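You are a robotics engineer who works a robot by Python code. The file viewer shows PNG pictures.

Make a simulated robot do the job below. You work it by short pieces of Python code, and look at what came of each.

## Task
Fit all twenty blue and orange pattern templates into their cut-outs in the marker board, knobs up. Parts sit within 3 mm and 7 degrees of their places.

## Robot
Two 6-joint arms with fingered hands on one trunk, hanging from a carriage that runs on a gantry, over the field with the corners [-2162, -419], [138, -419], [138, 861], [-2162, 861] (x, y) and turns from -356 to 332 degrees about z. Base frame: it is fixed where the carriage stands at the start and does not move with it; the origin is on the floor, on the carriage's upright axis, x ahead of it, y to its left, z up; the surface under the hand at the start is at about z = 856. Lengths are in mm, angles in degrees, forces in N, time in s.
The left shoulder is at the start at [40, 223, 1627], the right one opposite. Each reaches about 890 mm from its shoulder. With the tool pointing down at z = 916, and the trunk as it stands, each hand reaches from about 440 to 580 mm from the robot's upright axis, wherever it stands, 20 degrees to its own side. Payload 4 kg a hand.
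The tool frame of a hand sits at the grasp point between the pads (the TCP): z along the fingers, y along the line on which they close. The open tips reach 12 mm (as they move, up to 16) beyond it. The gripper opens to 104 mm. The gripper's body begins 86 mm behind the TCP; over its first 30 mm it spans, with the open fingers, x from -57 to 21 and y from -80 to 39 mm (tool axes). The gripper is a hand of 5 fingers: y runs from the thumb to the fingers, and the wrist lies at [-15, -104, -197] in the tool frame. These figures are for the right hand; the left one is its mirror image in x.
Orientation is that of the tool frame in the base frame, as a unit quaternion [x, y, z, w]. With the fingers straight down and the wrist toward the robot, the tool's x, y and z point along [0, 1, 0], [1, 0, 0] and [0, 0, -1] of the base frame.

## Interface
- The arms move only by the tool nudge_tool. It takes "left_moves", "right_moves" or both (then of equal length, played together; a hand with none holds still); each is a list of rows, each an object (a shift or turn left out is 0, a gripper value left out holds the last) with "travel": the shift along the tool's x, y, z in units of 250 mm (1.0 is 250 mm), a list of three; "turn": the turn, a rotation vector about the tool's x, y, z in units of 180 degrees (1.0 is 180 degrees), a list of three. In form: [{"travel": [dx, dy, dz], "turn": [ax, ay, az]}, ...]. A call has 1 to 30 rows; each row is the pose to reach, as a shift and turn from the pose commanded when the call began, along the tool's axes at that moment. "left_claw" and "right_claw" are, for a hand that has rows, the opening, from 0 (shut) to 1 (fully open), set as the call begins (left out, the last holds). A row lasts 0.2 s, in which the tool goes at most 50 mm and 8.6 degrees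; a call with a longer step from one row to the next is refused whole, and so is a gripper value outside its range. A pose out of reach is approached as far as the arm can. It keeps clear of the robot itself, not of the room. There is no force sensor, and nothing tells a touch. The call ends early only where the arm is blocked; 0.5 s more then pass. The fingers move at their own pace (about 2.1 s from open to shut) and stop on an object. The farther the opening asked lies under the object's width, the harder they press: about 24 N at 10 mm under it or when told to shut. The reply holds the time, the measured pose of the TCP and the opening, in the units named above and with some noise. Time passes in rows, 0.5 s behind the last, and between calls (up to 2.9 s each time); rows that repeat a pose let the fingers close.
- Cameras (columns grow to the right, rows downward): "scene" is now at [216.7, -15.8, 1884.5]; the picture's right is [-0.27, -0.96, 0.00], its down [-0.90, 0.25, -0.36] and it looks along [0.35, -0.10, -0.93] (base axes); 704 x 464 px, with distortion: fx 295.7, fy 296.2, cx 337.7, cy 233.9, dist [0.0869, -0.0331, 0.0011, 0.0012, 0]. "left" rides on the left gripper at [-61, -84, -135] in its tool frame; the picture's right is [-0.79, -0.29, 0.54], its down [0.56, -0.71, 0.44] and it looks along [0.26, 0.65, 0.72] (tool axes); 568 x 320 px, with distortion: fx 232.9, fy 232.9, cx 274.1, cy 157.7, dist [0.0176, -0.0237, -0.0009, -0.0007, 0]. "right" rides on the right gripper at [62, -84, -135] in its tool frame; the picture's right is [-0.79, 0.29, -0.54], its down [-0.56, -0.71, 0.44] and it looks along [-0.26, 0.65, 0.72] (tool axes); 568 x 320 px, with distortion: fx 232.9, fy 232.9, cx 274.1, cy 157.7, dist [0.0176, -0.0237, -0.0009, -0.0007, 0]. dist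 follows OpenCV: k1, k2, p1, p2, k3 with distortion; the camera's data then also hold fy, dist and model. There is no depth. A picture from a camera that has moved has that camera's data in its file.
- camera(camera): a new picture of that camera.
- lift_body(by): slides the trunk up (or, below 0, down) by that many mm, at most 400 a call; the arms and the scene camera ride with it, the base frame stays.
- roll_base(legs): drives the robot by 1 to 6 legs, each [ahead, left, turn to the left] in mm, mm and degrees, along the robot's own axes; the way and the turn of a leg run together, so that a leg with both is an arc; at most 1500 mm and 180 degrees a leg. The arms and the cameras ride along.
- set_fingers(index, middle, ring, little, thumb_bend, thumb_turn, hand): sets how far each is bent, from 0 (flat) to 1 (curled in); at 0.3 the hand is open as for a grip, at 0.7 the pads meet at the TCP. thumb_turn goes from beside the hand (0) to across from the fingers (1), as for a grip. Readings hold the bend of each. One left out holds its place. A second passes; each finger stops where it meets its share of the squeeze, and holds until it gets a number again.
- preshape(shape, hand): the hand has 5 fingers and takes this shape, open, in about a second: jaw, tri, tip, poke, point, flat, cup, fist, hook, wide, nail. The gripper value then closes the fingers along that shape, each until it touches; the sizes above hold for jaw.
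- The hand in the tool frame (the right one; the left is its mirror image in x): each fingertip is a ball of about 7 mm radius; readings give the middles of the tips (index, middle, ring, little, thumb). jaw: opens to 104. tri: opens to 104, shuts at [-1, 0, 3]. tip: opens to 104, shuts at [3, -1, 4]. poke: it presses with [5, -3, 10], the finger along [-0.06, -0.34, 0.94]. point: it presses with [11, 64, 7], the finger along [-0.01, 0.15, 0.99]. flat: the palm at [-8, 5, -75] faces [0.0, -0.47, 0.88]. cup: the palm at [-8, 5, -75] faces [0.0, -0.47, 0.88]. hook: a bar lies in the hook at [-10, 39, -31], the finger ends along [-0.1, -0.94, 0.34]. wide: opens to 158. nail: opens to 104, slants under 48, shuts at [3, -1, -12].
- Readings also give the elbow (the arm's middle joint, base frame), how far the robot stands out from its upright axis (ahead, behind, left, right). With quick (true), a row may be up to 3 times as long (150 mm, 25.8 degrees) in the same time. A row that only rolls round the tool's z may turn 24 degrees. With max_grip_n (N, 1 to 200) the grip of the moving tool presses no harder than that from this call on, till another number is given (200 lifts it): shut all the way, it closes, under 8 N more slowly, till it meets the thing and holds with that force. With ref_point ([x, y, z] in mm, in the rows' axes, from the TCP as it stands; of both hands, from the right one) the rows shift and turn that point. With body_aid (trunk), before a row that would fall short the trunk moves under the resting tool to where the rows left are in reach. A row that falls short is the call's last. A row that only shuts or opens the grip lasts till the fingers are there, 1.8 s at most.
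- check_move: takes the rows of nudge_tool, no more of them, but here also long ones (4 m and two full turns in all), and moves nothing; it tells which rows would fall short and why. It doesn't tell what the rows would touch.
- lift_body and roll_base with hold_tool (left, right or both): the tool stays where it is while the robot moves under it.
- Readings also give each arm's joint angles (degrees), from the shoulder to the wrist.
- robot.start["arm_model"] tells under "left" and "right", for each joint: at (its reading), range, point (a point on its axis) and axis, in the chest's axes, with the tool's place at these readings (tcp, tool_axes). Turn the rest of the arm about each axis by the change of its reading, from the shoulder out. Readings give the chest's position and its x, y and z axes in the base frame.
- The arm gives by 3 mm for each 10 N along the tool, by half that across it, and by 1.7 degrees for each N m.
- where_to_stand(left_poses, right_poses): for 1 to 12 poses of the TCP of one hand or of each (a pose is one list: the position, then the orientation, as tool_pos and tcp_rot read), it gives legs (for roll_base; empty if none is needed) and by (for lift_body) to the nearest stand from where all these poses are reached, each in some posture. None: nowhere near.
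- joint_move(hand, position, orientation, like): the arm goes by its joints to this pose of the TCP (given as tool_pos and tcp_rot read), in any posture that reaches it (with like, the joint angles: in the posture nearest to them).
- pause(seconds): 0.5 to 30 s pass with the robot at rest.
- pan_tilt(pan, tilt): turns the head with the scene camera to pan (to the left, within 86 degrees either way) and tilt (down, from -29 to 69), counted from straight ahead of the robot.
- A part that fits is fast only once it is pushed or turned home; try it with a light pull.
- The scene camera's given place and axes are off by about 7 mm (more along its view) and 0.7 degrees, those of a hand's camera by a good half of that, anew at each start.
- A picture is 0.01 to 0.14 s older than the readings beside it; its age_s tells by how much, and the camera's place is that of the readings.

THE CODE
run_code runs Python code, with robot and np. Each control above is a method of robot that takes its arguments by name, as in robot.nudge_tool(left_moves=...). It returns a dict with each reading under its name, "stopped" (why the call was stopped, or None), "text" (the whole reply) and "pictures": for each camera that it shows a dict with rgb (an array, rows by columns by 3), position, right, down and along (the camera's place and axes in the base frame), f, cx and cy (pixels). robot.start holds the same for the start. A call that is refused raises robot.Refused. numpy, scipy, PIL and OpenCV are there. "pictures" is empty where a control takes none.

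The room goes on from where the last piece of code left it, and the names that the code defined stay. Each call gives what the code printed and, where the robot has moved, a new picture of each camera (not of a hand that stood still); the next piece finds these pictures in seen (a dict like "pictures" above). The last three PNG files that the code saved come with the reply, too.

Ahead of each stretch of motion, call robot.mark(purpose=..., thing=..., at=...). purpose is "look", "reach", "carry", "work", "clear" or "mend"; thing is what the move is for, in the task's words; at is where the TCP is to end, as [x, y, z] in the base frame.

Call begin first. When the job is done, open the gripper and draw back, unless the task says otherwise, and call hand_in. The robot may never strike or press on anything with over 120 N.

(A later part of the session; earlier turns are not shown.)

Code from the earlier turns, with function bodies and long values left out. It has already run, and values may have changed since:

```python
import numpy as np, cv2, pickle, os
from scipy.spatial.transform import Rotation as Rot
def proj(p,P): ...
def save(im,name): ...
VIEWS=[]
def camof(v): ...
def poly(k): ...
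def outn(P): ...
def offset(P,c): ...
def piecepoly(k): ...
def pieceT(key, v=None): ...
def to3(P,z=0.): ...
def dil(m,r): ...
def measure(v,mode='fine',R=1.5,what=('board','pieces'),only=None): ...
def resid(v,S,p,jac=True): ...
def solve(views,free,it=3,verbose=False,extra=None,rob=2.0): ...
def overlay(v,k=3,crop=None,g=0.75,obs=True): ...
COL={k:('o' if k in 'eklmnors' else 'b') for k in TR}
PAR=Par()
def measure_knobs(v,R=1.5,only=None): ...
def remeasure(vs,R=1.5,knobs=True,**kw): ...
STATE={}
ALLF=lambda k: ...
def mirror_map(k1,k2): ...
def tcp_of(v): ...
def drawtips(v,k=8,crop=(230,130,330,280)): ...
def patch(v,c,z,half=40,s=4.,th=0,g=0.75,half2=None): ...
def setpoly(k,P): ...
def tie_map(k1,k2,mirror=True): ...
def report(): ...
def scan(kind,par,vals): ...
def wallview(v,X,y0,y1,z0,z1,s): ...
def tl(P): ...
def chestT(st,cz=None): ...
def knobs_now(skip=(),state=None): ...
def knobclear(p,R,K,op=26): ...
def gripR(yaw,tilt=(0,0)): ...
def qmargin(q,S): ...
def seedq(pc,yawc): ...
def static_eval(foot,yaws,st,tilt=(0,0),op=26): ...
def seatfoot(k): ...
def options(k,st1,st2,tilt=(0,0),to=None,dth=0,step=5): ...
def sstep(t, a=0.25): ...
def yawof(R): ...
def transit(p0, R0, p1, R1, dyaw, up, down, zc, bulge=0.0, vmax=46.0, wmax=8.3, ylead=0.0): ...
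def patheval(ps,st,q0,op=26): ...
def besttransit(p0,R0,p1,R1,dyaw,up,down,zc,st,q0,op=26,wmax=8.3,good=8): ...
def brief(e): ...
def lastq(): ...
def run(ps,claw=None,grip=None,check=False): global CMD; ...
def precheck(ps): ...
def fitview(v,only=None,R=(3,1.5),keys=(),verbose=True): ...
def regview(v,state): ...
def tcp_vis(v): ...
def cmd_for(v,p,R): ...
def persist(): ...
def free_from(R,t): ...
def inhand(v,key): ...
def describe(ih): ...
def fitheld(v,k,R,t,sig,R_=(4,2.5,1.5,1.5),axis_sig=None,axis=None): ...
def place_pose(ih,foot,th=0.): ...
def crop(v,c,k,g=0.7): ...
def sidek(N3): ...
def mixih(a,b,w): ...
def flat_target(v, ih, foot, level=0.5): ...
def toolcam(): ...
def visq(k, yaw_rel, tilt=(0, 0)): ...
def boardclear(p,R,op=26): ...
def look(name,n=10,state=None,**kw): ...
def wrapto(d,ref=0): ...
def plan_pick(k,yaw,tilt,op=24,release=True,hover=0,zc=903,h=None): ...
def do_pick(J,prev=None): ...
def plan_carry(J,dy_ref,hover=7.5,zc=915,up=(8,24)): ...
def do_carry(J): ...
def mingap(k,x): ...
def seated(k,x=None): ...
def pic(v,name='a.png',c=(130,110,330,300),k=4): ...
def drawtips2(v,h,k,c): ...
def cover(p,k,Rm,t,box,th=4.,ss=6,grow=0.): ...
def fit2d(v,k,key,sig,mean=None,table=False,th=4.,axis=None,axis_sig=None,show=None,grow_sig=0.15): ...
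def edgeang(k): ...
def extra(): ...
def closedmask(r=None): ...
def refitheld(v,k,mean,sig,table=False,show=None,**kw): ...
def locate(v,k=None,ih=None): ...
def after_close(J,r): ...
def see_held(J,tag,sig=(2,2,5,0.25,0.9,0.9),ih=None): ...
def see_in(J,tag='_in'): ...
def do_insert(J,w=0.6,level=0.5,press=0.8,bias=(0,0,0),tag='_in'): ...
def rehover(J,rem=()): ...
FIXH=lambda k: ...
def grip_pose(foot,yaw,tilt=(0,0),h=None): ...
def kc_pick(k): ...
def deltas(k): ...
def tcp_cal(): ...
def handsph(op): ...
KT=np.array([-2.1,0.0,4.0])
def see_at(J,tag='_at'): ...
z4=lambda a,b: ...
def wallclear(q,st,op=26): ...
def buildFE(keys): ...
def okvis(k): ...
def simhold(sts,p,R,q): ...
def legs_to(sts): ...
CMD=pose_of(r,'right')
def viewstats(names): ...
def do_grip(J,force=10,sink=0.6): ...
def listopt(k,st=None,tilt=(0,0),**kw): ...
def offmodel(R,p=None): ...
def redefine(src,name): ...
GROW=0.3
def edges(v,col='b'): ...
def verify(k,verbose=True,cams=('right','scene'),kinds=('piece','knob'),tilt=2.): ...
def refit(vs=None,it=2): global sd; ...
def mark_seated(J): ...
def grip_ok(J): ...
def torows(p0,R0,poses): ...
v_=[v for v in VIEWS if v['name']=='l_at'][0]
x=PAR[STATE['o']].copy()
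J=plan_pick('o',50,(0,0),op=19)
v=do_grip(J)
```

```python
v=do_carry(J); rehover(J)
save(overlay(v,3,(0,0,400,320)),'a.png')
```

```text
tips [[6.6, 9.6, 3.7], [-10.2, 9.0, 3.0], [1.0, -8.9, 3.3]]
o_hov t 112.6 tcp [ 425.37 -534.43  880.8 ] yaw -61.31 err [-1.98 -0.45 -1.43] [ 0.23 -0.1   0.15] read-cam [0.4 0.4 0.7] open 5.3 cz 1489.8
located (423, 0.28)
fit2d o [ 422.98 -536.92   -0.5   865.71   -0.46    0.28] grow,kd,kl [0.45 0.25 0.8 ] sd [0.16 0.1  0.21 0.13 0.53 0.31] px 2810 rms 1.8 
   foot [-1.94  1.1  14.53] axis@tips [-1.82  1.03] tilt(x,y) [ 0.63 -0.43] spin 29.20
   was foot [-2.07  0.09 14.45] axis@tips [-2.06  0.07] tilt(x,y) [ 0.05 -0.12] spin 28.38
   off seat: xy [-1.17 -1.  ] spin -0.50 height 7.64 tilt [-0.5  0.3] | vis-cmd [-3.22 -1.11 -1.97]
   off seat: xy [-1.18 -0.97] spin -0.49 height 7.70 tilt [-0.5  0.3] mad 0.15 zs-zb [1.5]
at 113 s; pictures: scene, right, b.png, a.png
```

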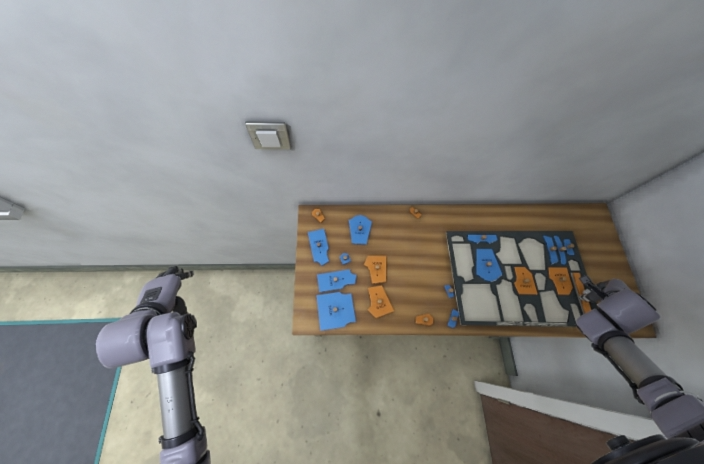

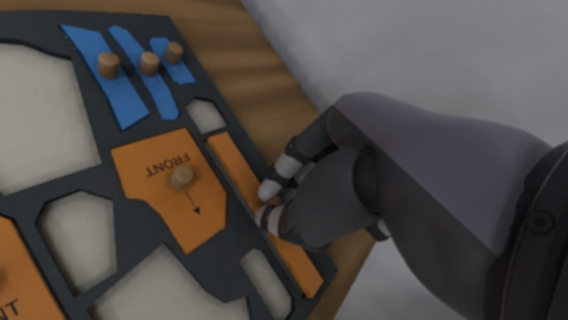

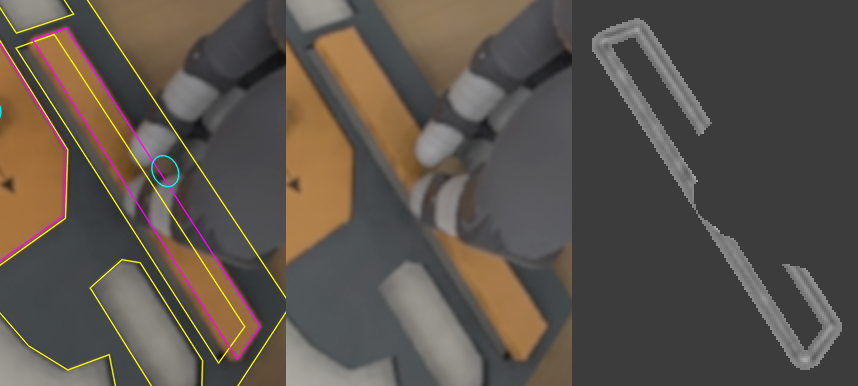

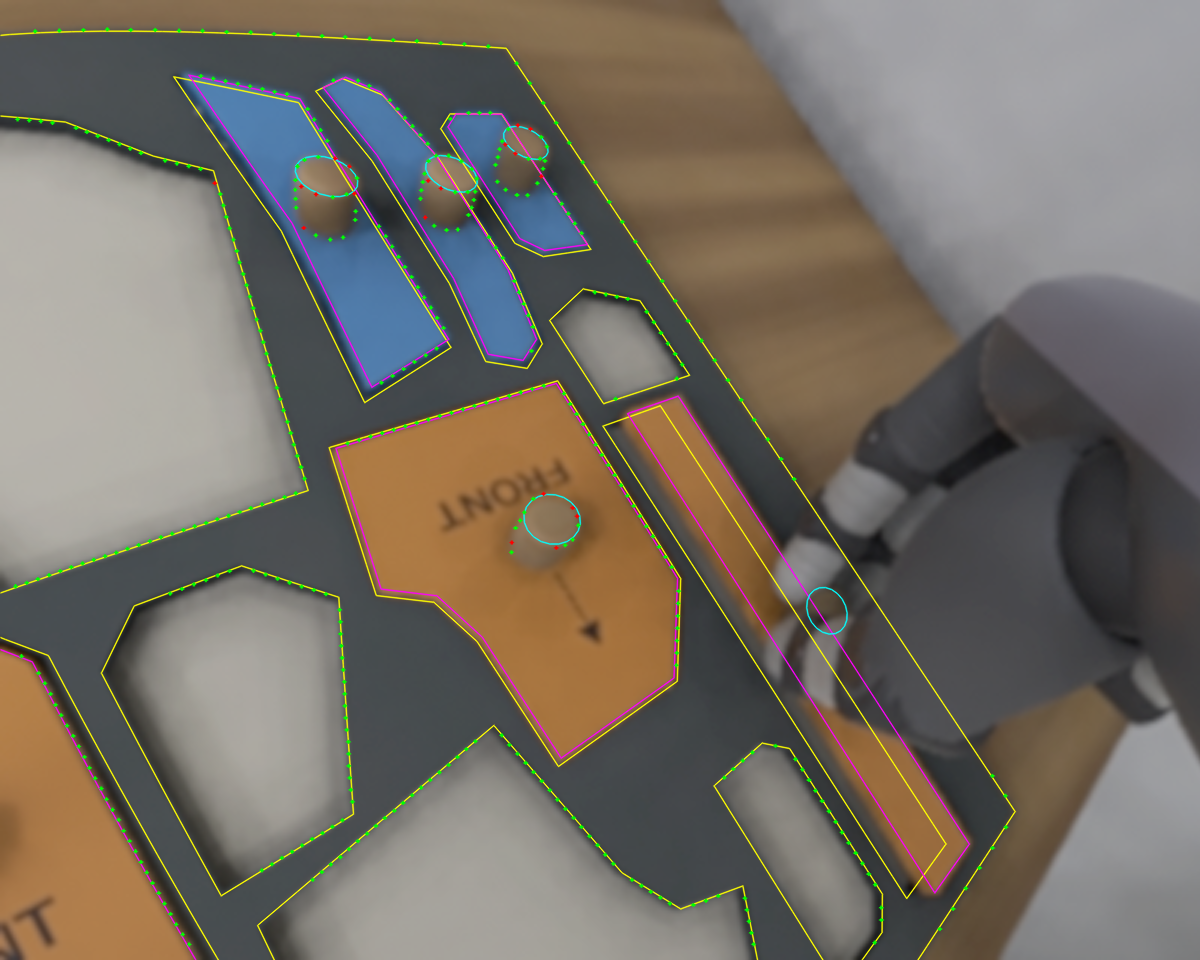

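```python
v=do_insert(J,w=0.95,level=0.8,press=0.7)
save(overlay(v,3,(0,0,400,320)),'a.png')
```

```text
correction [ 1.15  0.85 -7.69] [ 0.34 -0.2   0.45]
tips [[6.0, 8.4, 3.2], [-9.3, 8.3, 3.6], [1.2, -10.0, 2.9]]
o_in t 113.7 tcp [ 428.73 -535.32  878.28] yaw -60.86 err [ 0.24 -2.2   4.44] [-0.15 -0.3   0.15] read-cam [0.3 0.5 0.5] open 5.4 cz 1489.5
fit2d o [ 425.16 -536.66   -2.78  862.62   -1.74    0.67] grow,kd,kl [0.57 0.25 0.7 ] sd [0.16 0.12 0.21 0.15 0.53 0.3 ] px 2877 rms 1.8 
   foot [-2.36 -0.08 14.15] axis@tips [-2.03 -0.28] tilt(x,y) [ 1.87 -1.13] spin 31.86
(449, 0.16) hand over target [ 1.9  -1.41  4.23] | template: xy [ 1.02 -0.72] spin -2.78 over board top 6.11 tilt [-1.7  0.7] gap -2.89
at 114 s; pictures: scene, right, b.png, a.png
```

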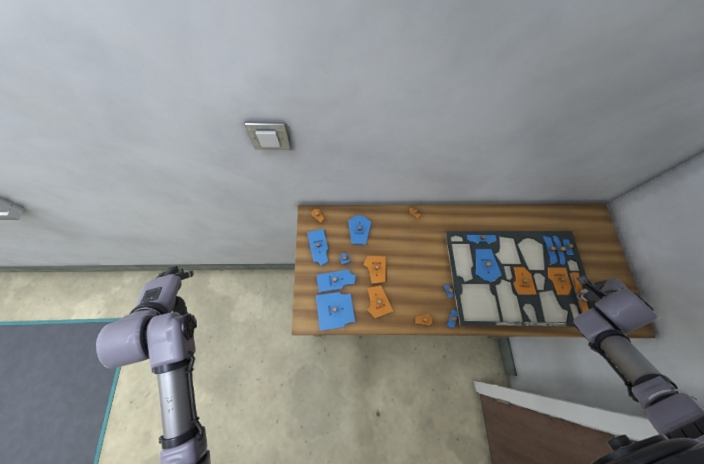

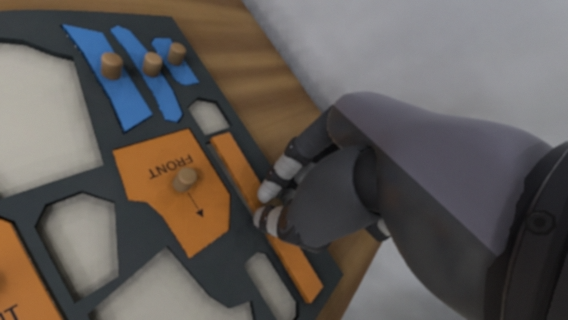

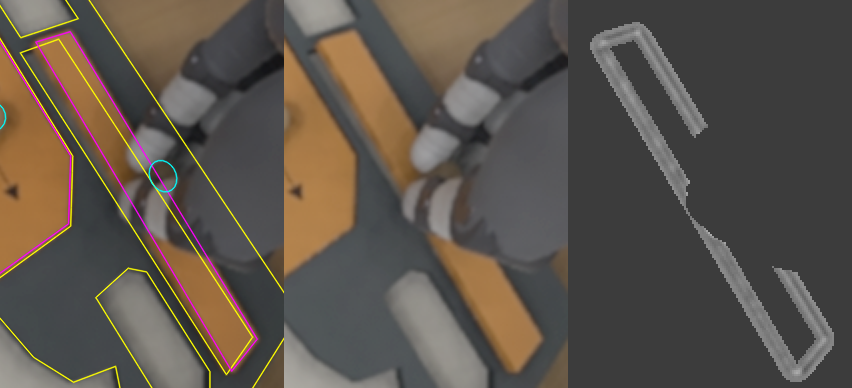

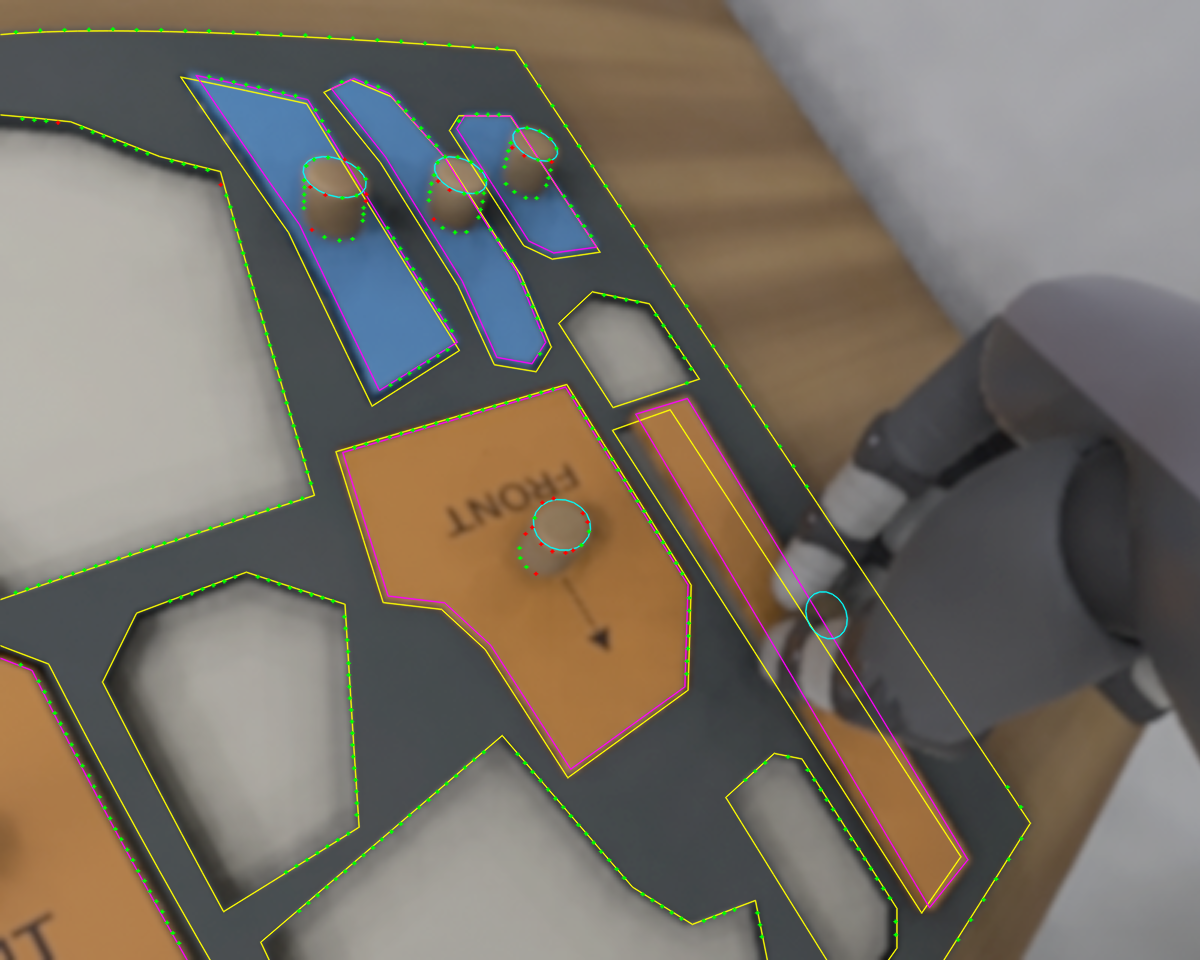

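```python
def cmd_from(v,p,R):
    t,Rv=tcp_vis(v); return v['cmd'][0]+p-t,R@Rv.T@v['cmd'][1]
ihn=inhand(J['vin'],('free','o','o_in'))
ihm=mixih(J['ih'],ihn,0.85)
print(describe(ihm))
pt,Rt=flat_target(J['v'],ihm,seatfoot('o'),0.5)
pc,Rc=cmd_from(J['v'],pt,Rt)
print(pc-CMD[0],np.degrees(Rot.from_matrix(Rc@CMD[1].T).as_rotvec()))
robot.mark(purpose='mend',thing='orange waistband template',at=[float(x) for x in pt.round()])
r=run([(CMD[0]+[0,0,7.5],CMD[1]),(pc+[0,0,7.2],Rc)])
print(np.array(r['right_fingertips'])[[0,1,4]].tolist())
v=see_held(J,'_hov2',ih=ihm); rehover(J)
save(overlay(v,3,(0,0,400,320)),'a.png')
```

```text
foot [-2.29  0.1  14.21] axis@tips [-1.99 -0.09] tilt(x,y) [ 1.69 -1.03] spin 31.46
[ 0.68158859 -0.6977062   0.39191491] [ 0.43248552 -0.20231572  2.28792757]
[[5.9, 8.6, 3.9], [-9.3, 8.3, 3.6], [1.2, -10.0, 2.9]]
o_hov2 t 114.5 tcp [ 427.36 -533.4   879.81] yaw -58.77 err [-1.82  0.42 -1.62] [ 0.09 -0.01 -0.05] read-cam [ 2.  -0.6  0.6] open 4.8 cz 1488.0
located (444, 0.14)
fit2d o [ 425.46 -535.83   -1.37  864.     -0.78    1.05] grow,kd,kl [0.52 0.25 0.72] sd [0.18 0.12 0.21 0.14 0.43 0.29] px 2861 rms 1.9 
   foot [-2.04  0.58 14.72] axis@tips [-1.65  0.44] tilt(x,y) [ 2.11 -0.72] spin 32.60
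   was foot [-2.07  0.09 14.45] axis@tips [-2.06  0.07] tilt(x,y) [ 0.05 -0.12] spin 28.38
   off seat: xy [1.26 0.07] spin -1.37 height 6.04 tilt [-0.8  1. ] | vis-cmd [-2.37 -0.7  -2.68]
   off seat: xy [1.25 0.1 ] spin -1.38 height 6.09 tilt [-0.8  1. ] mad 0.12 zs-zb [1.5]
at 114 s; pictures: scene, b.png, a.png
```

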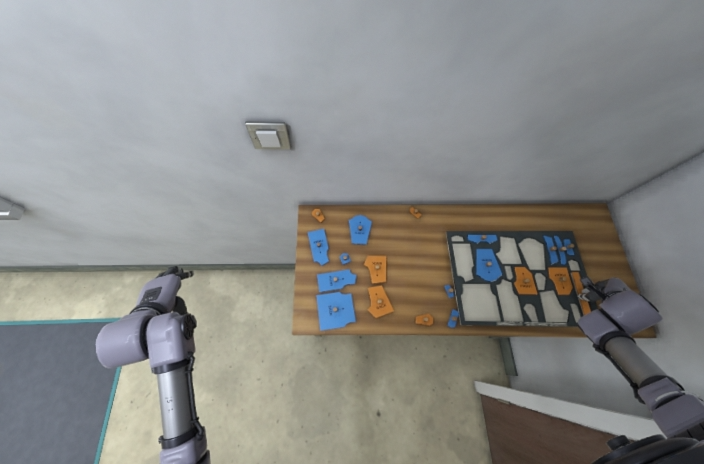

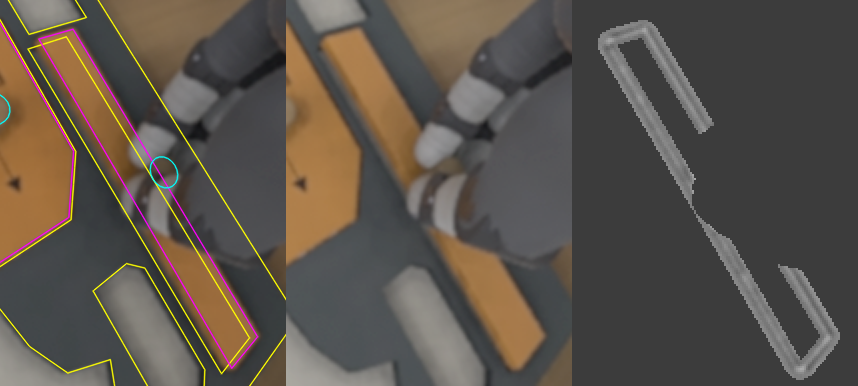

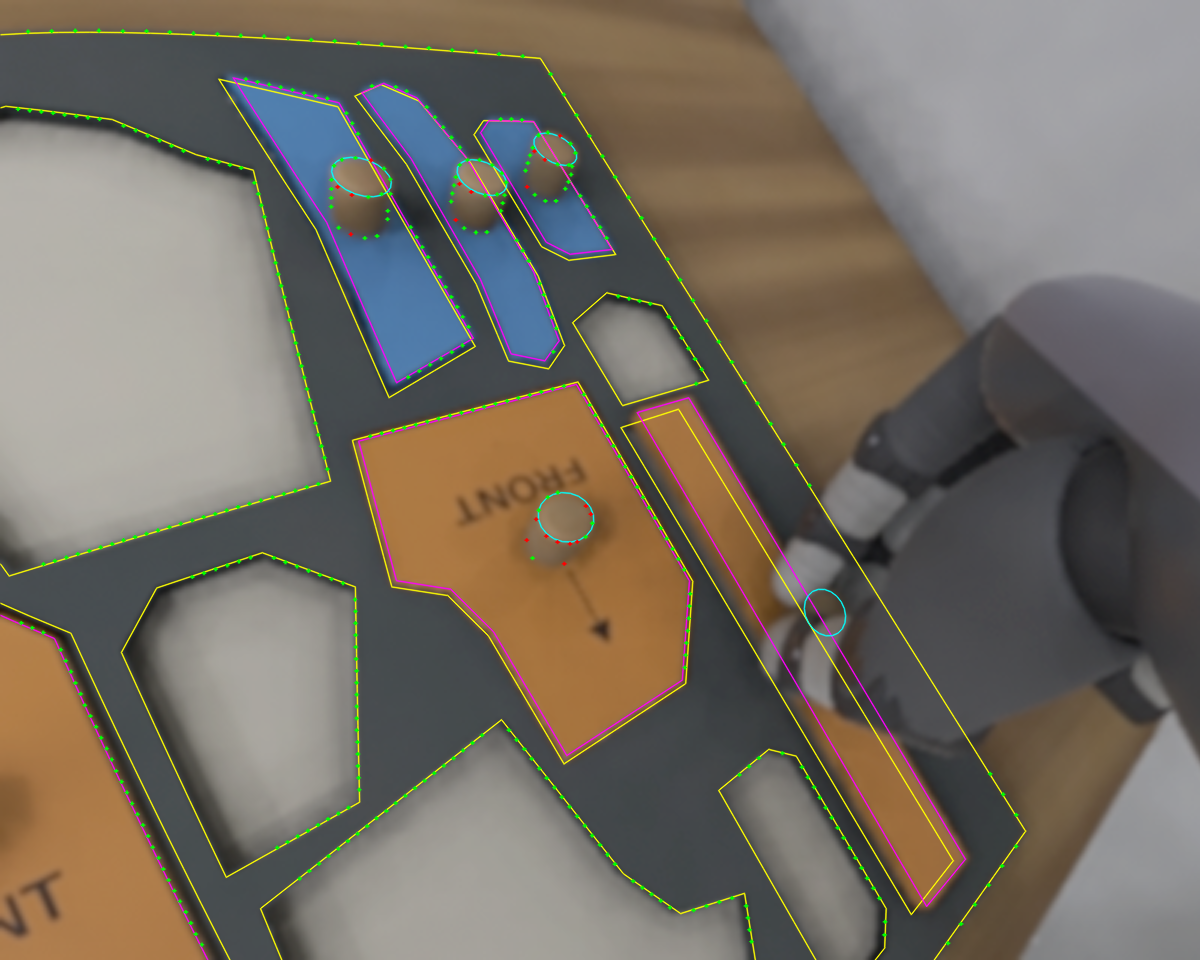

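```python
VN={v['name']:v for v in VIEWS}
for nm,k in [('o_hov','o'),('o_hov2','o'),('g_hov','g'),('l_hov','l'),('d_hov','d'),('g_grip','g')]:
    w=VN[nm]; key=('free',k,nm); x0=PAR[key].copy(); print('==',nm,x0.round(2))
    for th in (3,4,5,6,7):
        PAR.v[key][:]=x0
        import io,contextlib
        f=io.StringIO()
        with contextlib.redirect_stdout(f): fit2d(w,k,key,[2,2,5,0.6,1.2,1.2],x0,th=th,table=nm.endswith('grip'))
        print(th,f.getvalue().split('\n')[0])
    PAR.v[key][:]=x0
print(GROW, PAR['zb'],PAR['zs'],[ (k,PAR[k]) for k in PAR.v if isinstance(k,str)])
```

```text
== o_hov [ 422.97 -536.9    -0.49  865.71   -0.45    0.27]
3 fit2d o [ 422.85 -536.81   -0.37  865.05   -2.26    0.07] grow,kd,kl [0.68 0.25 0.75] sd [0.17 0.1  0.19 0.12 0.55 0.3 ] px 2819 rms 1.9 
4 fit2d o [ 423.32 -536.93   -0.89  865.45   -1.49    0.87] grow,kd,kl [0.41 0.25 0.79] sd [0.26 0.13 0.35 0.18 0.54 0.49] px 2808 rms 1.8 
5 fit2d o [ 423.33 -536.84   -0.79  866.23    0.45    0.7 ] grow,kd,kl [0.14 0.25 0.81] sd [0.21 0.11 0.25 0.12 0.5  0.37] px 2806 rms 1.9 
6 fit2d o [ 423.64 -537.23   -1.17  866.34    2.41    1.16] grow,kd,kl [0.   0.25 0.78] sd [0.16 0.11 0.22 0.15 0.59 0.29] px 2804 rms 2.1 
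7 fit2d o [ 423.44 -536.57   -0.64  867.4    -0.57    0.5 ] grow,kd,kl [-0.44  0.25  0.72] sd [0.21 0.13 0.25 0.16 0.59 0.38] px 2793 rms 2.6 
== o_hov2 [ 425.45 -535.85   -1.38  863.95   -0.77    1.05]
3 fit2d o [ 426.53 -535.8    -2.65  863.51   -2.2     3.03] grow,kd,kl [0.7  0.25 0.7 ] sd [0.25 0.11 0.3  0.14 0.59 0.44] px 2872 rms 2.0 
4 fit2d o [ 426.02 -535.81   -2.03  863.9    -2.33    2.13] grow,kd,kl [0.47 0.24 0.7 ] sd [0.2  0.1  0.23 0.1  0.61 0.34] px 2863 rms 1.9 
5 fit2d o [ 426.07 -535.84   -2.04  864.41   -1.29    2.15] grow,kd,kl [0.2  0.25 0.73] sd [0.28 0.15 0.29 0.2  0.52 0.44] px 2860 rms 1.9 
6 fit2d o [ 425.34 -535.8    -1.12  865.01   -0.03    0.77] grow,kd,kl [0.02 0.25 0.7 ] sd [0.18 0.1  0.22 0.13 0.51 0.32] px 2855 rms 2.2 
7 fit2d o [ 425.48 -535.     -1.13  865.82   -7.21    1.15] grow,kd,kl [-0.4   0.25  0.68] sd [0.2  0.11 0.22 0.14 0.63 0.36] px 2847 rms 2.5 
== g_hov [ 567.83 -490.29    0.34  865.89   -0.37   -0.08]
3 fit2d g [ 567.95 -489.59    0.26  866.12   -1.27    0.04] grow,kd,kl [0.35 0.22 0.83] sd [0.11 0.25 0.36 0.35 0.87 0.59] px 1716 rms 2.5 
4 fit2d g [ 567.99 -490.6     0.35  865.37    0.13   -0.16] grow,kd,kl [0.33 0.25 0.87] sd [0.12 0.3  0.29 0.39 0.63 0.48] px 1704 rms 2.5 
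5 fit2d g [ 567.98 -490.57    0.3   866.08    1.19   -0.04] grow,kd,kl [0.16 0.24 0.88] sd [0.09 0.27 0.32 0.37 0.61 0.55] px 1704 rms 2.6 
6 fit2d g [ 568.01 -491.3     0.44  865.78   -0.61   -0.33] grow,kd,kl [0.04 0.24 0.91] sd [0.12 0.27 0.35 0.34 0.68 0.6 ] px 1675 rms 3.0 
7 fit2d g [ 567.94 -492.04    0.92  865.46   -0.44   -1.16] grow,kd,kl [-0.07  0.25  0.94] sd [0.13 0.29 0.35 0.38 0.76 0.59] px 1655 rms 3.3 
== l_hov [ 467.1  -390.96    0.05  865.12    1.     -0.91]
3 fit2d l [ 467.41 -390.89    0.02  864.42    0.02   -0.84] grow,kd,kl [0.27 0.37 0.76] sd [0.14 0.14 0.14 0.26 0.37 0.37] px 1791 rms 1.9 
4 fit2d l [ 467.43 -390.94    0.02  864.64    0.9    -0.95] grow,kd,kl [0.25 0.39 0.73] sd [0.13 0.14 0.12 0.28 0.41 0.34] px 1793 rms 1.6 
5 fit2d l [ 467.28 -391.15   -0.18  864.75    2.07   -0.63] grow,kd,kl [0.27 0.38 0.74] sd [0.14 0.11 0.14 0.22 0.36 0.38] px 1802 rms 1.5 
6 fit2d l [ 467.06 -391.39   -0.47  864.63    2.36   -0.28] grow,kd,kl [0.26 0.37 0.71] sd [0.12 0.11 0.13 0.22 0.38 0.34] px 1813 rms 1.6 
7 fit2d l [ 466.84 -391.65   -1.09  864.72    2.61    1.21] grow,kd,kl [0.24 0.33 0.68] sd [0.17 0.14 0.13 0.25 0.43 0.42] px 1831 rms 1.9 
== d_hov [ 518.84 -292.38    0.77  866.82    1.24   -2.8 ]
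3 fit2d d [ 519.29 -291.98    0.93  865.94    0.72   -3.21] grow,kd,kl [0.25 0.38 0.79] sd [0.17 0.18 0.12 0.28 0.28 0.29] px 2259 rms 1.2 
4 fit2d d [ 519.34 -292.14    0.85  866.18    1.33   -3.07] grow,kd,kl [0.14 0.39 0.85] sd [0.13 0.12 0.13 0.28 0.29 0.31] px 2263 rms 1.2 
5 fit2d d [ 519.08 -292.56    0.65  865.78    1.71   -2.76] grow,kd,kl [0.15 0.39 0.87] sd [0.11 0.1  0.11 0.21 0.34 0.32] px 2253 rms 1.2 
6 fit2d d [ 518.69 -293.21    0.41  865.11    2.24   -2.1 ] grow,kd,kl [0.21 0.38 0.89] sd [0.13 0.11 0.12 0.2  0.3  0.24] px 2256 rms 1.4 
7 fit2d d [ 518.7  -293.53    0.23  865.09    2.74   -1.55] grow,kd,kl [0.17 0.32 0.9 ] sd [0.12 0.11 0.12 0.18 0.35 0.26] px 2257 rms 1.6 
== g_grip [ 441.59 -112.94   16.83  852.51   -0.69    0.33]
3 fit2d g [ 441.73 -112.7    16.68  852.29   -2.02    0.28] grow,kd,kl [0.59 0.25 0.75] sd [0.13 0.22 0.23 0.32 0.42 0.46] px 1725 rms 3.6 
4 fit2d g [ 441.87 -113.25   17.02  851.96   -1.72   -0.3 ] grow,kd,kl [0.46 0.25 0.75] sd [0.09 0.14 0.19 0.19 0.47 0.37] px 1715 rms 3.3 
5 fit2d g [ 441.67 -113.     16.98  852.9    -1.32   -0.11] grow,kd,kl [0.21 0.25 0.74] sd [0.08 0.19 0.15 0.28 0.28 0.28] px 1717 rms 3.4 
6 fit2d g [ 441.72 -113.88   17.64  852.14   -1.83   -1.6 ] grow,kd,kl [0.08 0.25 0.73] sd [0.09 0.14 0.23 0.19 0.43 0.46] px 1703 rms 3.9 
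7 fit2d g [ 441.46 -114.01   17.7   852.5    -2.9    -2.3 ] grow,kd,kl [-0.16  0.24  0.72] sd [0.14 0.16 0.2  0.23 0.49 0.42] px 1693 rms 4.6 
0.3 [856.35969391] [857.85969391] [('zt', array([848.12836564])), ('th', array([4.])), ('zb', array([856.35969391])), ('depth', array([3.2])), ('clear', array([1.21254611])), ('kr', array([5.83528942])), ('kh', array([14.34650214])), ('zs', array([857.85969391])), ('phi', array([-0.17315769]))]
at 114 s; pictures: none, as the robot has not moved
```

```python
src='''
from scipy.special import owens_t
def gcov(U,pts,sg):
    A=U[None]-pts[:,None]; B=np.roll(A,-1,1); E=np.roll(U,-1,0)-U; L=np.linalg.norm(E,axis=1)+1e-9; e=E/L[:,None]
    h=A[...,0]*e[:,1]-A[...,1]*e[:,0]; h=np.where(np.abs(h)<1e-6,1e-6,h); ta=(A*e).sum(-1); tb=ta+L; ah=np.abs(h)
    c=(np.arctan2(tb,ah)-np.arctan2(ta,ah))/(2*np.pi); d=np.hypot(ah,np.maximum(np.maximum(ta,-tb),0)); m=d<4.5*sg
    c[m]-=owens_t(ah[m]/sg,tb[m]/ah[m])-owens_t(ah[m]/sg,ta[m]/ah[m])
    return np.abs((np.sign(h)*c).sum(1))
def cover2(p,k,Rm,t,pts,th,grow,kd,kl,sg):
    P=offset(piecepoly(k),grow); n,_=outn(P); N3=to3(n)@Rm.T; ks=np.clip(kd+(kl-kd)*(sidek(N3)-0.15)/0.8,0,1.0); Q=np.roll(P,-1,0); P0=piecepoly(k)
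    ns=np.maximum(1,np.ceil(np.linalg.norm(P0-np.roll(P0,-1,0),axis=1)/45)).astype(int); Xs=[to3(np.linspace(P[i],Q[i],ns[i]+1))@Rm.T+t for i in range(len(P))]
    top=gcov(proj(p,np.vstack([X[:-1] for X in Xs])),pts,sg); s=np.zeros(len(pts)); a=np.zeros(len(pts))
    for i,X in enumerate(Xs):
        if N3[i]@(p['position']-X[0])>0:
            U=proj(p,np.vstack([X,(X-th*Rm[:,2])[::-1]])); m=((pts>U.min(0)-5*sg)&(pts<U.max(0)+5*sg)).all(1)
            if m.any(): c=gcov(U,pts[m],sg); a[m]+=c; s[m]+=c*ks[i]
    f=np.minimum(1,(1-top).clip(0)/np.maximum(a,1e-6)); return top+s*f,1-top-a*f
TH=5.0; GROW2=0.25; SG=1.16
def fit2d(v,k,key,sig,mean=None,table=False,th=None,axis=None,axis_sig=None,show=None,grow_sig=0.1,th_sig=0.02,sg_sig=0.03,iters=8,quiet=False):
    th=TH if th is None else th
    p=camof(v); x0=PAR[key].copy(); mean=x0.copy() if mean is None else np.array(mean,float); sig=np.array(sig,float); nx=len(x0)
    Rm,t=pieceT(key); uv=proj(p,to3(piecepoly(k))@Rm.T+t); lo=np.maximum(np.nanmin(uv,0)-14,0).astype(int); hi=np.minimum(np.nanmax(uv,0)+14,[568,320]).astype(int); box=(lo[0],lo[1],hi[0],hi[1])
    im=v['rgb'][lo[1]:hi[1],lo[0]:hi[0]].astype(np.float32); R_,G_,B_=im[...,0],im[...,1],im[...,2]
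    ch=(B_-0.95*R_) if COL[k]=='b' else (R_-1.05*B_); lum=(R_+G_+B_)/3
    Y=np.stack([ch,lum*(0.9 if table else 0.25)],-1); hard=dil(v['mask'],1)[lo[1]:hi[1],lo[0]:hi[0]]>0
    near=dil(v['mask'],7)[lo[1]:hi[1],lo[0]:hi[0]]>0; g=lambda a:cv2.GaussianBlur(a,(0,0),2.6)
    def setx(x): PAR.v[key][:]=x[:nx]; return pieceT(key)
    def model(x,band):
        yy,xx=np.nonzero(band); a=np.zeros(band.shape); b=np.zeros(band.shape); w=band.astype(float)
        a[band],b[band]=cover2(p,k,*setx(x),np.stack([xx+lo[0],yy+lo[1]],1).astype(float),x[nx+3],x[nx],x[nx+1],x[nx+2],x[nx+4])
        aa,ab,bb=g(w*a*a)+1e-4,g(w*a*b),g(w*b*b)+1e-4; det=aa*bb-ab*ab
        ya,yb=g(Y*(w*a)[...,None]),g(Y*(w*b)[...,None])
        A_=(bb[...,None]*ya-ab[...,None]*yb)/det[...,None]; Bg=(aa[...,None]*yb-ab[...,None]*ya)/det[...,None]
        return A_*a[...,None]+Bg*b[...,None]
    def pri(x):
        r=np.r_[(x[:nx]-mean)/sig,(x[nx]-GROW2)/grow_sig,(x[nx+1]-0.25)/0.1,(x[nx+2]-0.85)/0.12,(x[nx+3]-th)/th_sig,(x[nx+4]-SG)/sg_sig]
        if axis_sig:
            setx(x); ff,Rm=inhand(v,key); z=Rm[:,2]; r=np.r_[r,((ff+z*(KT[2]-ff[2])/z[2])[:2]-(KT[:2] if axis is None else axis))/axis_sig]
        return r
    x=np.r_[x0,GROW2,0.25,0.85,th,SG]; N=nx+5; SN=9.
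    for it in range(iters):
        if it<5:
            a,b=cover(p,k,*setx(x),box,x[nx+3],grow=x[nx],kd=x[nx+1],kl=x[nx+2]); inner=(a>0.93)&~hard
            ref=np.percentile((ch/(lum+15))[inner],60) if inner.sum()>3 else 0.5
            bad=dil((near&(a>0.85)&(ch/(lum+15)<0.5*ref)).astype(np.uint8),2)>0
            ok=~(hard|bad); band=(dil(((b>0.1)&(b<0.9)).astype(np.uint8),3 if it>2 else 5)>0)&ok
        m=model(x,band); r=((m-Y)[band]).ravel()
        Jm=np.stack([((model(x+0.01*e,band)-m)[band]).ravel()/0.01 for e in np.eye(N)],1)
        rw=1/(1+(r/(7. if it>2 else 20))**2)/SN**2; r0=pri(x); Jp=np.stack([(pri(x+1e-3*e)-r0)/1e-3 for e in np.eye(N)],1)
        Hm=Jm.T@(Jm*rw[:,None])+Jp.T@Jp; dx=-np.linalg.solve(Hm,Jm.T@(rw*r)+Jp.T@r0); x=x+dx
    setx(x); s=np.sqrt(np.diag(np.linalg.inv(Hm))); v['fit2d']=(x.copy(),np.linalg.inv(Hm))
    print('fit2d',k,np.array2string(x[:nx],precision=2,suppress_small=True),'grow,kd,kl,th,sg',x[nx:].round(2),'sd',s[:nx].round(2),'px',int(band.sum()),'rms %.2f'%np.sqrt((r**2).mean()),'' if quiet else '\\n   '+describe(inhand(v,key)))
    if show:
        m=model(x,band); kk=max(2,min(8,int(480/max(hi-lo)))); z=lambda a:cv2.resize(np.clip(a,0,255).astype(np.uint8),None,fx=kk,fy=kk,interpolation=cv2.INTER_NEAREST)
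        res=np.repeat(np.where(band,128+4*(m-Y)[...,0],60)[...,None],3,2); o=overlay(v,kk,box,obs=False); save(np.hstack([o,crop(v,box,kk,0.65),z(res)]),show)
    return s
'''
fit2d_old=fit2d
open('/workdir/runs/start0/lib15.py','w').write(src); exec(src)
import time
for nm,k in [('o_grip','o'),('o_hov','o'),('o_in','o'),('o_hov2','o'),('g_hov','g'),('g_grip','g'),('l_hov','l'),('d_hov','d')]:
    w=VN[nm]; key=('free',k,nm); x0=PAR[key].copy(); print('==',nm,x0.round(2)); t0=time.time()
    fit2d(w,k,key,[2,2,5,0.6,1.2,1.2],x0,th=4.8,table=nm.endswith('grip'),th_sig=1.5,sg_sig=0.3,grow_sig=0.3,quiet=True)
    PAR.v[key][:]=x0
print(time.time()-t0)
```

```text
== o_grip [361.65 -11.82 111.46 852.07   0.09  -0.1 ]
fit2d o [361.64 -11.11 110.45 851.59  -0.78  -1.24] grow,kd,kl,th,sg [0.42 0.38 0.85 4.98 1.43] sd [0.23 0.39 0.47 0.32 0.66 0.92] px 2808 rms 2.68 
== o_hov [ 422.97 -536.9    -0.49  865.71   -0.45    0.27]
fit2d o [ 423.19 -537.06   -0.66  865.96    0.97    0.51] grow,kd,kl,th,sg [0.29 0.25 0.93 4.77 1.56] sd [0.26 0.2  0.32 0.31 0.92 0.45] px 2801 rms 1.02 
== o_in [ 425.16 -536.66   -2.78  862.62   -1.74    0.67]
fit2d o [ 425.43 -536.64   -3.06  863.15   -0.75    0.98] grow,kd,kl,th,sg [0.32 0.25 0.81 4.86 1.56] sd [0.27 0.19 0.32 0.29 0.9  0.47] px 2869 rms 1.17 
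== o_hov2 [ 425.45 -535.85   -1.38  863.95   -0.77    1.05]
fit2d o [ 425.85 -536.02   -1.85  864.34    0.31    1.72] grow,kd,kl,th,sg [0.34 0.25 0.84 4.77 1.59] sd [0.27 0.19 0.33 0.3  0.92 0.47] px 2856 rms 1.13 
== g_hov [ 567.83 -490.29    0.34  865.89   -0.37   -0.08]
fit2d g [ 567.98 -490.28    0.21  865.89   -0.12    0.04] grow,kd,kl,th,sg [0.33 0.24 0.98 3.85 1.49] sd [0.16 0.41 0.42 0.51 0.84 0.7 ] px 1705 rms 2.30 
== g_grip [ 441.59 -112.94   16.83  852.51   -0.69    0.33]
fit2d g [ 442.02 -113.36   16.63  852.11   -1.02    0.58] grow,kd,kl,th,sg [0.52 0.25 0.79 4.36 1.55] sd [0.16 0.31 0.27 0.44 0.52 0.48] px 1721 rms 2.44 
== l_hov [ 467.1  -390.96    0.05  865.12    1.     -0.91]
fit2d l [ 467.41 -391.14   -0.36  865.03    1.96   -0.24] grow,kd,kl,th,sg [0.21 0.31 0.88 5.05 1.57] sd [0.3  0.26 0.19 0.53 0.63 0.51] px 1804 rms 1.00 
== d_hov [ 518.84 -292.38    0.77  866.82    1.24   -2.8 ]
fit2d d [ 519.6  -291.94    0.8   866.57    1.09   -2.91] grow,kd,kl,th,sg [0.08 0.29 0.95 3.72 1.41] sd [0.27 0.29 0.14 0.52 0.49 0.37] px 2257 rms 1.00 
1.9912195205688477
at 114 s; pictures: none, as the robot has not moved
```

```python
SG=1.55
w=VN['o_in']; key=('free','o','o_in'); x0=PAR[key].copy(); zb=PAR['zb'][0]
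for th in (4,4.5,5,5.5,6,6.5):
    m=x0.copy(); m[3]=zb+th; m[4:]=0; PAR.v[key][:]=m
    print(th,end=' '); fit2d(w,'o',key,[3,3,5,0.01,0.05,0.05],m,th=th,grow_sig=0.5,sg_sig=0.1,quiet=True,show='b.png' if th==5 else None)
PAR.v[key][:]=x0
print(seatfoot('o'),poly('o').round(2))
for nm in ('o_hov','o_in','o_hov2'):
    w=VN[nm]; print(nm,PAR['view',nm,'right'].round(4),camof(w)['position'].round(2))
save(np.hstack([crop(VN[nm],(185,115,345,315),4,0.6) for nm in ('o_hov','o_in','o_hov2')]),'a.png')
```

```text
4 fit2d o [ 424.58 -538.16   -2.38  860.36    0.01    0.02] grow,kd,kl,th,sg [1.1  0.24 0.66 3.99 1.56] sd [0.08 0.05 0.06 0.01 0.05 0.05] px 2883 rms 1.68 
4.5 fit2d o [ 424.61 -538.01   -2.37  860.86    0.01    0.02] grow,kd,kl,th,sg [0.88 0.24 0.69 4.49 1.57] sd [0.08 0.05 0.06 0.01 0.05 0.05] px 2879 rms 1.68 
5 fit2d o [ 424.62 -537.85   -2.37  861.36    0.01    0.02] grow,kd,kl,th,sg [0.67 0.25 0.71 4.99 1.58] sd [0.08 0.05 0.06 0.01 0.05 0.05] px 2868 rms 1.68 
5.5 fit2d o [ 424.63 -537.68   -2.37  861.86    0.01    0.02] grow,kd,kl,th,sg [0.45 0.25 0.72 5.48 1.59] sd [0.08 0.04 0.06 0.01 0.05 0.05] px 2855 rms 1.72 
6 fit2d o [ 424.66 -537.52   -2.38  862.36    0.01    0.02] grow,kd,kl,th,sg [0.23 0.25 0.73 5.98 1.61] sd [0.08 0.04 0.06 0.01 0.05 0.05] px 2850 rms 1.78 
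6.5 fit2d o [ 424.71 -537.36   -2.38  862.86    0.01    0.02] grow,kd,kl,th,sg [0.01 0.25 0.72 6.48 1.63] sd [0.08 0.04 0.06 0.01 0.05 0.05] px 2840 rms 1.88 
[ 424.1938902  -535.94466742  857.85969391] [[ 352.93 -526.29]
 [ 352.88 -545.22]
 [ 495.57 -545.81]
 [ 495.63 -526.61]]
o_hov [-0.0003 -0.0003 -0.0003  0.774   0.9939  0.7655] [ 436.02 -430.37 1016.5 ]
o_in [-0.0015  0.0012  0.0001 -0.012   1.5949  1.1994] [ 437.6  -430.68 1012.99]
o_hov2 [-0.0009 -0.0008  0.0005  0.6261  0.4422  1.537 ] [ 433.32 -431.08 1016.3 ]
at 114 s; pictures: b.png, a.png
```

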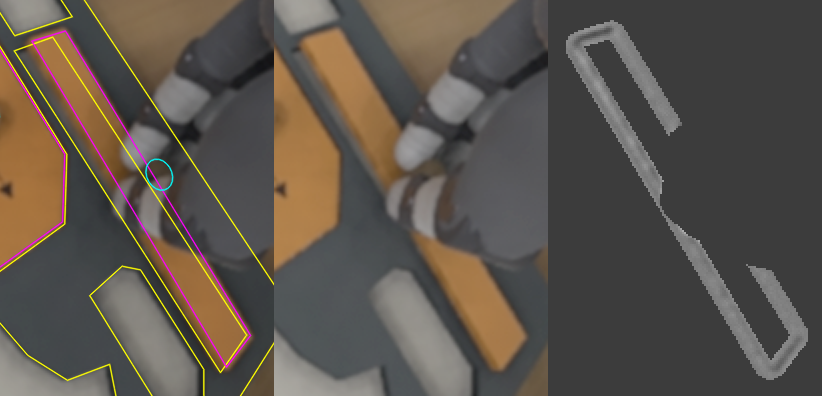

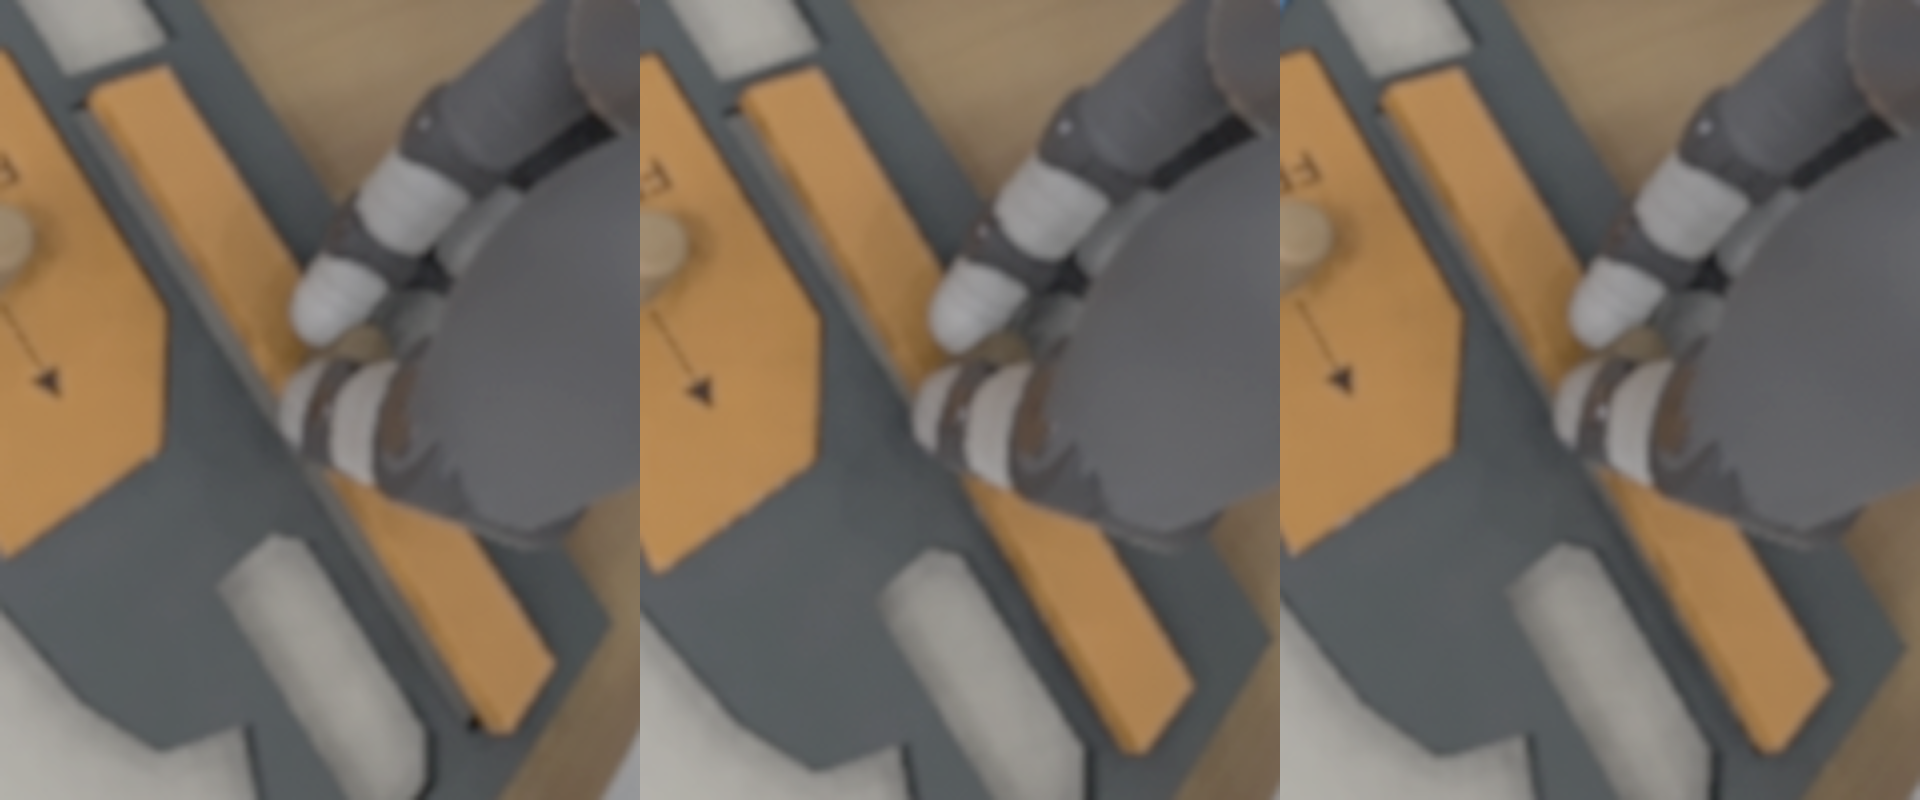

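```python
import io,contextlib
def qfit(*a,**k):
    f=io.StringIO()
    with contextlib.redirect_stdout(f): fit2d(*a,**k)
    return f.getvalue().split('\n')[0]
for k in 'bdlg':
    for nm,ths in ((k+'_grip',(4,5,6)),(k+'_hov',(4,5,6)),(k+'_in',(1.0,1.5))):
        w=VN[nm]; key=('free',k,nm)
        if key not in PAR.v: print('no',nm); continue
        x0=PAR[key].copy()
        for th in ths:
            PAR.v[key][:]=x0; s=qfit(w,k,key,[2,2,5,0.3,0.9,0.9],x0,th=th,table=nm.endswith('grip'),sg_sig=0.1,grow_sig=0.15,quiet=True)
            f,Rm=inhand(w,key); print(nm,th,'foot',f.round(2),'tilt',np.degrees(np.arcsin(Rm[:2,2])).round(2),'spin %.2f'%np.degrees(np.arctan2(Rm[1,0],Rm[0,0])),w['fit2d'][0][6:].round(2),s[-9:])
        PAR.v[key][:]=x0
```

```text
b_grip 4 foot [-2.33 -1.66 13.47] tilt [0.58 1.12] spin -13.34 [0.23 0.24 0.82 4.   1.56] rms 1.69 
b_grip 5 foot [-2.6  -1.57 13.52] tilt [0.17 0.8 ] spin -13.56 [0.05 0.25 0.84 5.   1.54] rms 1.68 
b_grip 6 foot [-2.88 -1.5  13.57] tilt [-0.    0.27] spin -13.85 [-0.14  0.25  0.85  5.99  1.54] rms 1.80 
b_hov 4 foot [-1.59 -1.12 13.33] tilt [ 0.88 -0.37] spin -12.91 [0.3  0.44 0.84 4.   1.49] rms 1.13 
b_hov 5 foot [-1.85 -0.99 13.37] tilt [ 0.72 -0.6 ] spin -12.99 [0.16 0.48 0.86 5.   1.47] rms 1.16 
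b_hov 6 foot [-2.16 -0.87 13.42] tilt [ 0.62 -0.96] spin -13.12 [-0.    0.51  0.89  6.    1.48] rms 1.23 
Traceback (most recent call last):
  File "code96", line 12, in <module>
    PAR.v[key][:]=x0; s=qfit(w,k,key,[2,2,5,0.3,0.9,0.9],x0,th=th,table=nm.endswith('grip'),sg_sig=0.1,grow_sig=0.15,quiet=True)
                        ~~~~^^^^^^^^^^^^^^^^^^^^^^^^^^^^^^^^^^^^^^^^^^^^^^^^^^^^^^^^^^^^^^^^^^^^^^^^^^^^^^^^^^^^^^^^^^^^^^^^^^^^
  File "code96", line 4, in qfit
    with contextlib.redirect_stdout(f): fit2d(*a,**k)
                                        ~~~~~^^^^^^^^
KeyError: 'mask'
at 114 s; pictures: none, as the robot has not moved
```

```python
VN={}
for w in VIEWS:
    if w['name'] not in VN or 'mask' in w: VN[w['name']]=w
for k in 'bdlg':
    for nm,ths in ((k+'_grip',(4,5,6)),(k+'_hov',(4,5,6)),(k+'_in',(1.5,))):
        w=VN[nm]; key=('free',k,nm)
        if key not in PAR.v or 'mask' not in w: print('no',nm); continue
        x0=PAR[key].copy()
        for th in ths:
            PAR.v[key][:]=x0; s=qfit(w,k,key,[2,2,5,0.3,0.9,0.9],x0,th=th,table=nm.endswith('grip'),sg_sig=0.1,grow_sig=0.15,quiet=True)
            f,Rm=inhand(w,key); print(nm,th,'foot',f.round(2),'tilt',np.degrees(np.arcsin(Rm[:2,2])).round(2),'spin %.2f'%np.degrees(np.arctan2(Rm[1,0],Rm[0,0])),w['fit2d'][0][6:].round(2),s[-9:],'z-zb %.2f'%(PAR[key][3]-zb) if nm.endswith('in') else '')
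        PAR.v[key][:]=x0
```

```text
b_grip 4 foot [-2.33 -1.66 13.47] tilt [0.58 1.12] spin -13.34 [0.23 0.24 0.82 4.   1.56] rms 1.69  
b_grip 5 foot [-2.6  -1.57 13.52] tilt [0.17 0.8 ] spin -13.56 [0.05 0.25 0.84 5.   1.54] rms 1.68  
b_grip 6 foot [-2.88 -1.5  13.57] tilt [-0.    0.27] spin -13.85 [-0.14  0.25  0.85  5.99  1.54] rms 1.80  
b_hov 4 foot [-1.59 -1.12 13.33] tilt [ 0.88 -0.37] spin -12.91 [0.3  0.44 0.84 4.   1.49] rms 1.13  
b_hov 5 foot [-1.85 -0.99 13.37] tilt [ 0.72 -0.6 ] spin -12.99 [0.16 0.48 0.86 5.   1.47] rms 1.16  
b_hov 6 foot [-2.16 -0.87 13.42] tilt [ 0.62 -0.96] spin -13.12 [-0.    0.51  0.89  6.    1.48] rms 1.23  
b_in 1.5 foot [-2.11 -1.24 13.2 ] tilt [0.44 0.11] spin -12.71 [0.26 0.25 0.84 1.5  1.48] rms 0.79  z-zb 3.47
d_grip 4 foot [-2.29 -0.95 13.56] tilt [-1.25  0.66] spin -12.42 [0.18 0.09 0.58 4.01 1.49] rms 2.02  
d_grip 5 foot [-2.42 -0.8  13.62] tilt [-1.05  0.39] spin -12.39 [0.13 0.12 0.64 5.   1.5 ] rms 2.07  
d_grip 6 foot [-2.55 -0.62 13.69] tilt [-0.75  0.06] spin -12.33 [0.08 0.13 0.68 5.99 1.53] rms 2.31  
d_hov 4 foot [-2.04 -1.16 13.4 ] tilt [-2.34  1.93] spin -12.98 [0.06 0.26 0.98 4.   1.45] rms 1.01  
d_hov 5 foot [-2.03 -0.88 13.44] tilt [-1.95  2.37] spin -12.84 [0.01 0.24 0.98 5.   1.44] rms 1.07  
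d_hov 6 foot [-2.   -0.58 13.49] tilt [-1.47  2.81] spin -12.67 [-0.04  0.21  1.    6.    1.46] rms 1.19  
d_in 1.5 foot [-2.26 -0.76 13.54] tilt [-2.59  1.51] spin -13.03 [0.09 0.24 0.8  1.5  1.55] rms 0.83  z-zb 3.32
l_grip 4 foot [-2.68  0.34 13.48] tilt [-0.63  0.17] spin -15.65 [0.14 0.31 0.51 4.   1.39] rms 2.90  
l_grip 5 foot [-2.79  0.39 13.44] tilt [-0.54  0.35] spin -15.79 [0.21 0.3  0.54 5.   1.36] rms 2.79  
l_grip 6 foot [-2.94  0.48 13.44] tilt [-0.42  0.34] spin -15.95 [0.29 0.28 0.58 6.   1.36] rms 2.65  
l_hov 4 foot [-2.76  0.5  13.47] tilt [0.01 1.12] spin -15.31 [0.23 0.31 0.92 4.   1.61] rms 1.08  
l_hov 5 foot [-2.83  0.69 13.41] tilt [0.39 1.7 ] spin -15.14 [0.21 0.31 0.88 5.   1.58] rms 1.01  
l_hov 6 foot [-2.9   0.93 13.36] tilt [0.91 2.22] spin -14.92 [0.16 0.3  0.87 6.   1.59] rms 1.05  
l_in 1.5 foot [-2.71  0.65 13.32] tilt [-0.74  1.3 ] spin -15.32 [0.22 0.24 0.85 1.5  1.6 ] rms 1.25  z-zb 2.91
g_grip 4 foot [-2.07 -1.24 14.  ] tilt [1.41 0.24] spin 53.61 [0.51 0.25 0.79 4.   1.57] rms 2.50  
g_grip 5 foot [-2.39 -1.12 13.96] tilt [0.71 0.21] spin 53.33 [0.34 0.25 0.79 5.   1.56] rms 2.52  
g_grip 6 foot [-2.77 -1.03 13.91] tilt [ 0.21 -0.11] spin 53.03 [0.11 0.25 0.79 5.99 1.59] rms 2.89  
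g_hov 4 foot [-2.21 -1.27 14.  ] tilt [ 0.02 -0.11] spin 52.78 [0.29 0.25 0.99 4.   1.52] rms 2.30  
g_hov 5 foot [-2.59 -1.04 14.02] tilt [-0.44 -0.08] spin 52.63 [0.16 0.25 0.99 5.   1.52] rms 2.39  
g_hov 6 foot [-3.01 -0.78 14.06] tilt [-0.64 -0.13] spin 52.55 [0.01 0.25 1.   5.99 1.54] rms 2.62  
g_in 1.5 foot [-2.09 -1.05 13.97] tilt [ 1.4  -1.15] spin 52.55 [0.46 0.25 0.83 1.5  1.65] rms 1.49  z-zb 1.89
at 114 s; pictures: none, as the robot has not moved
```

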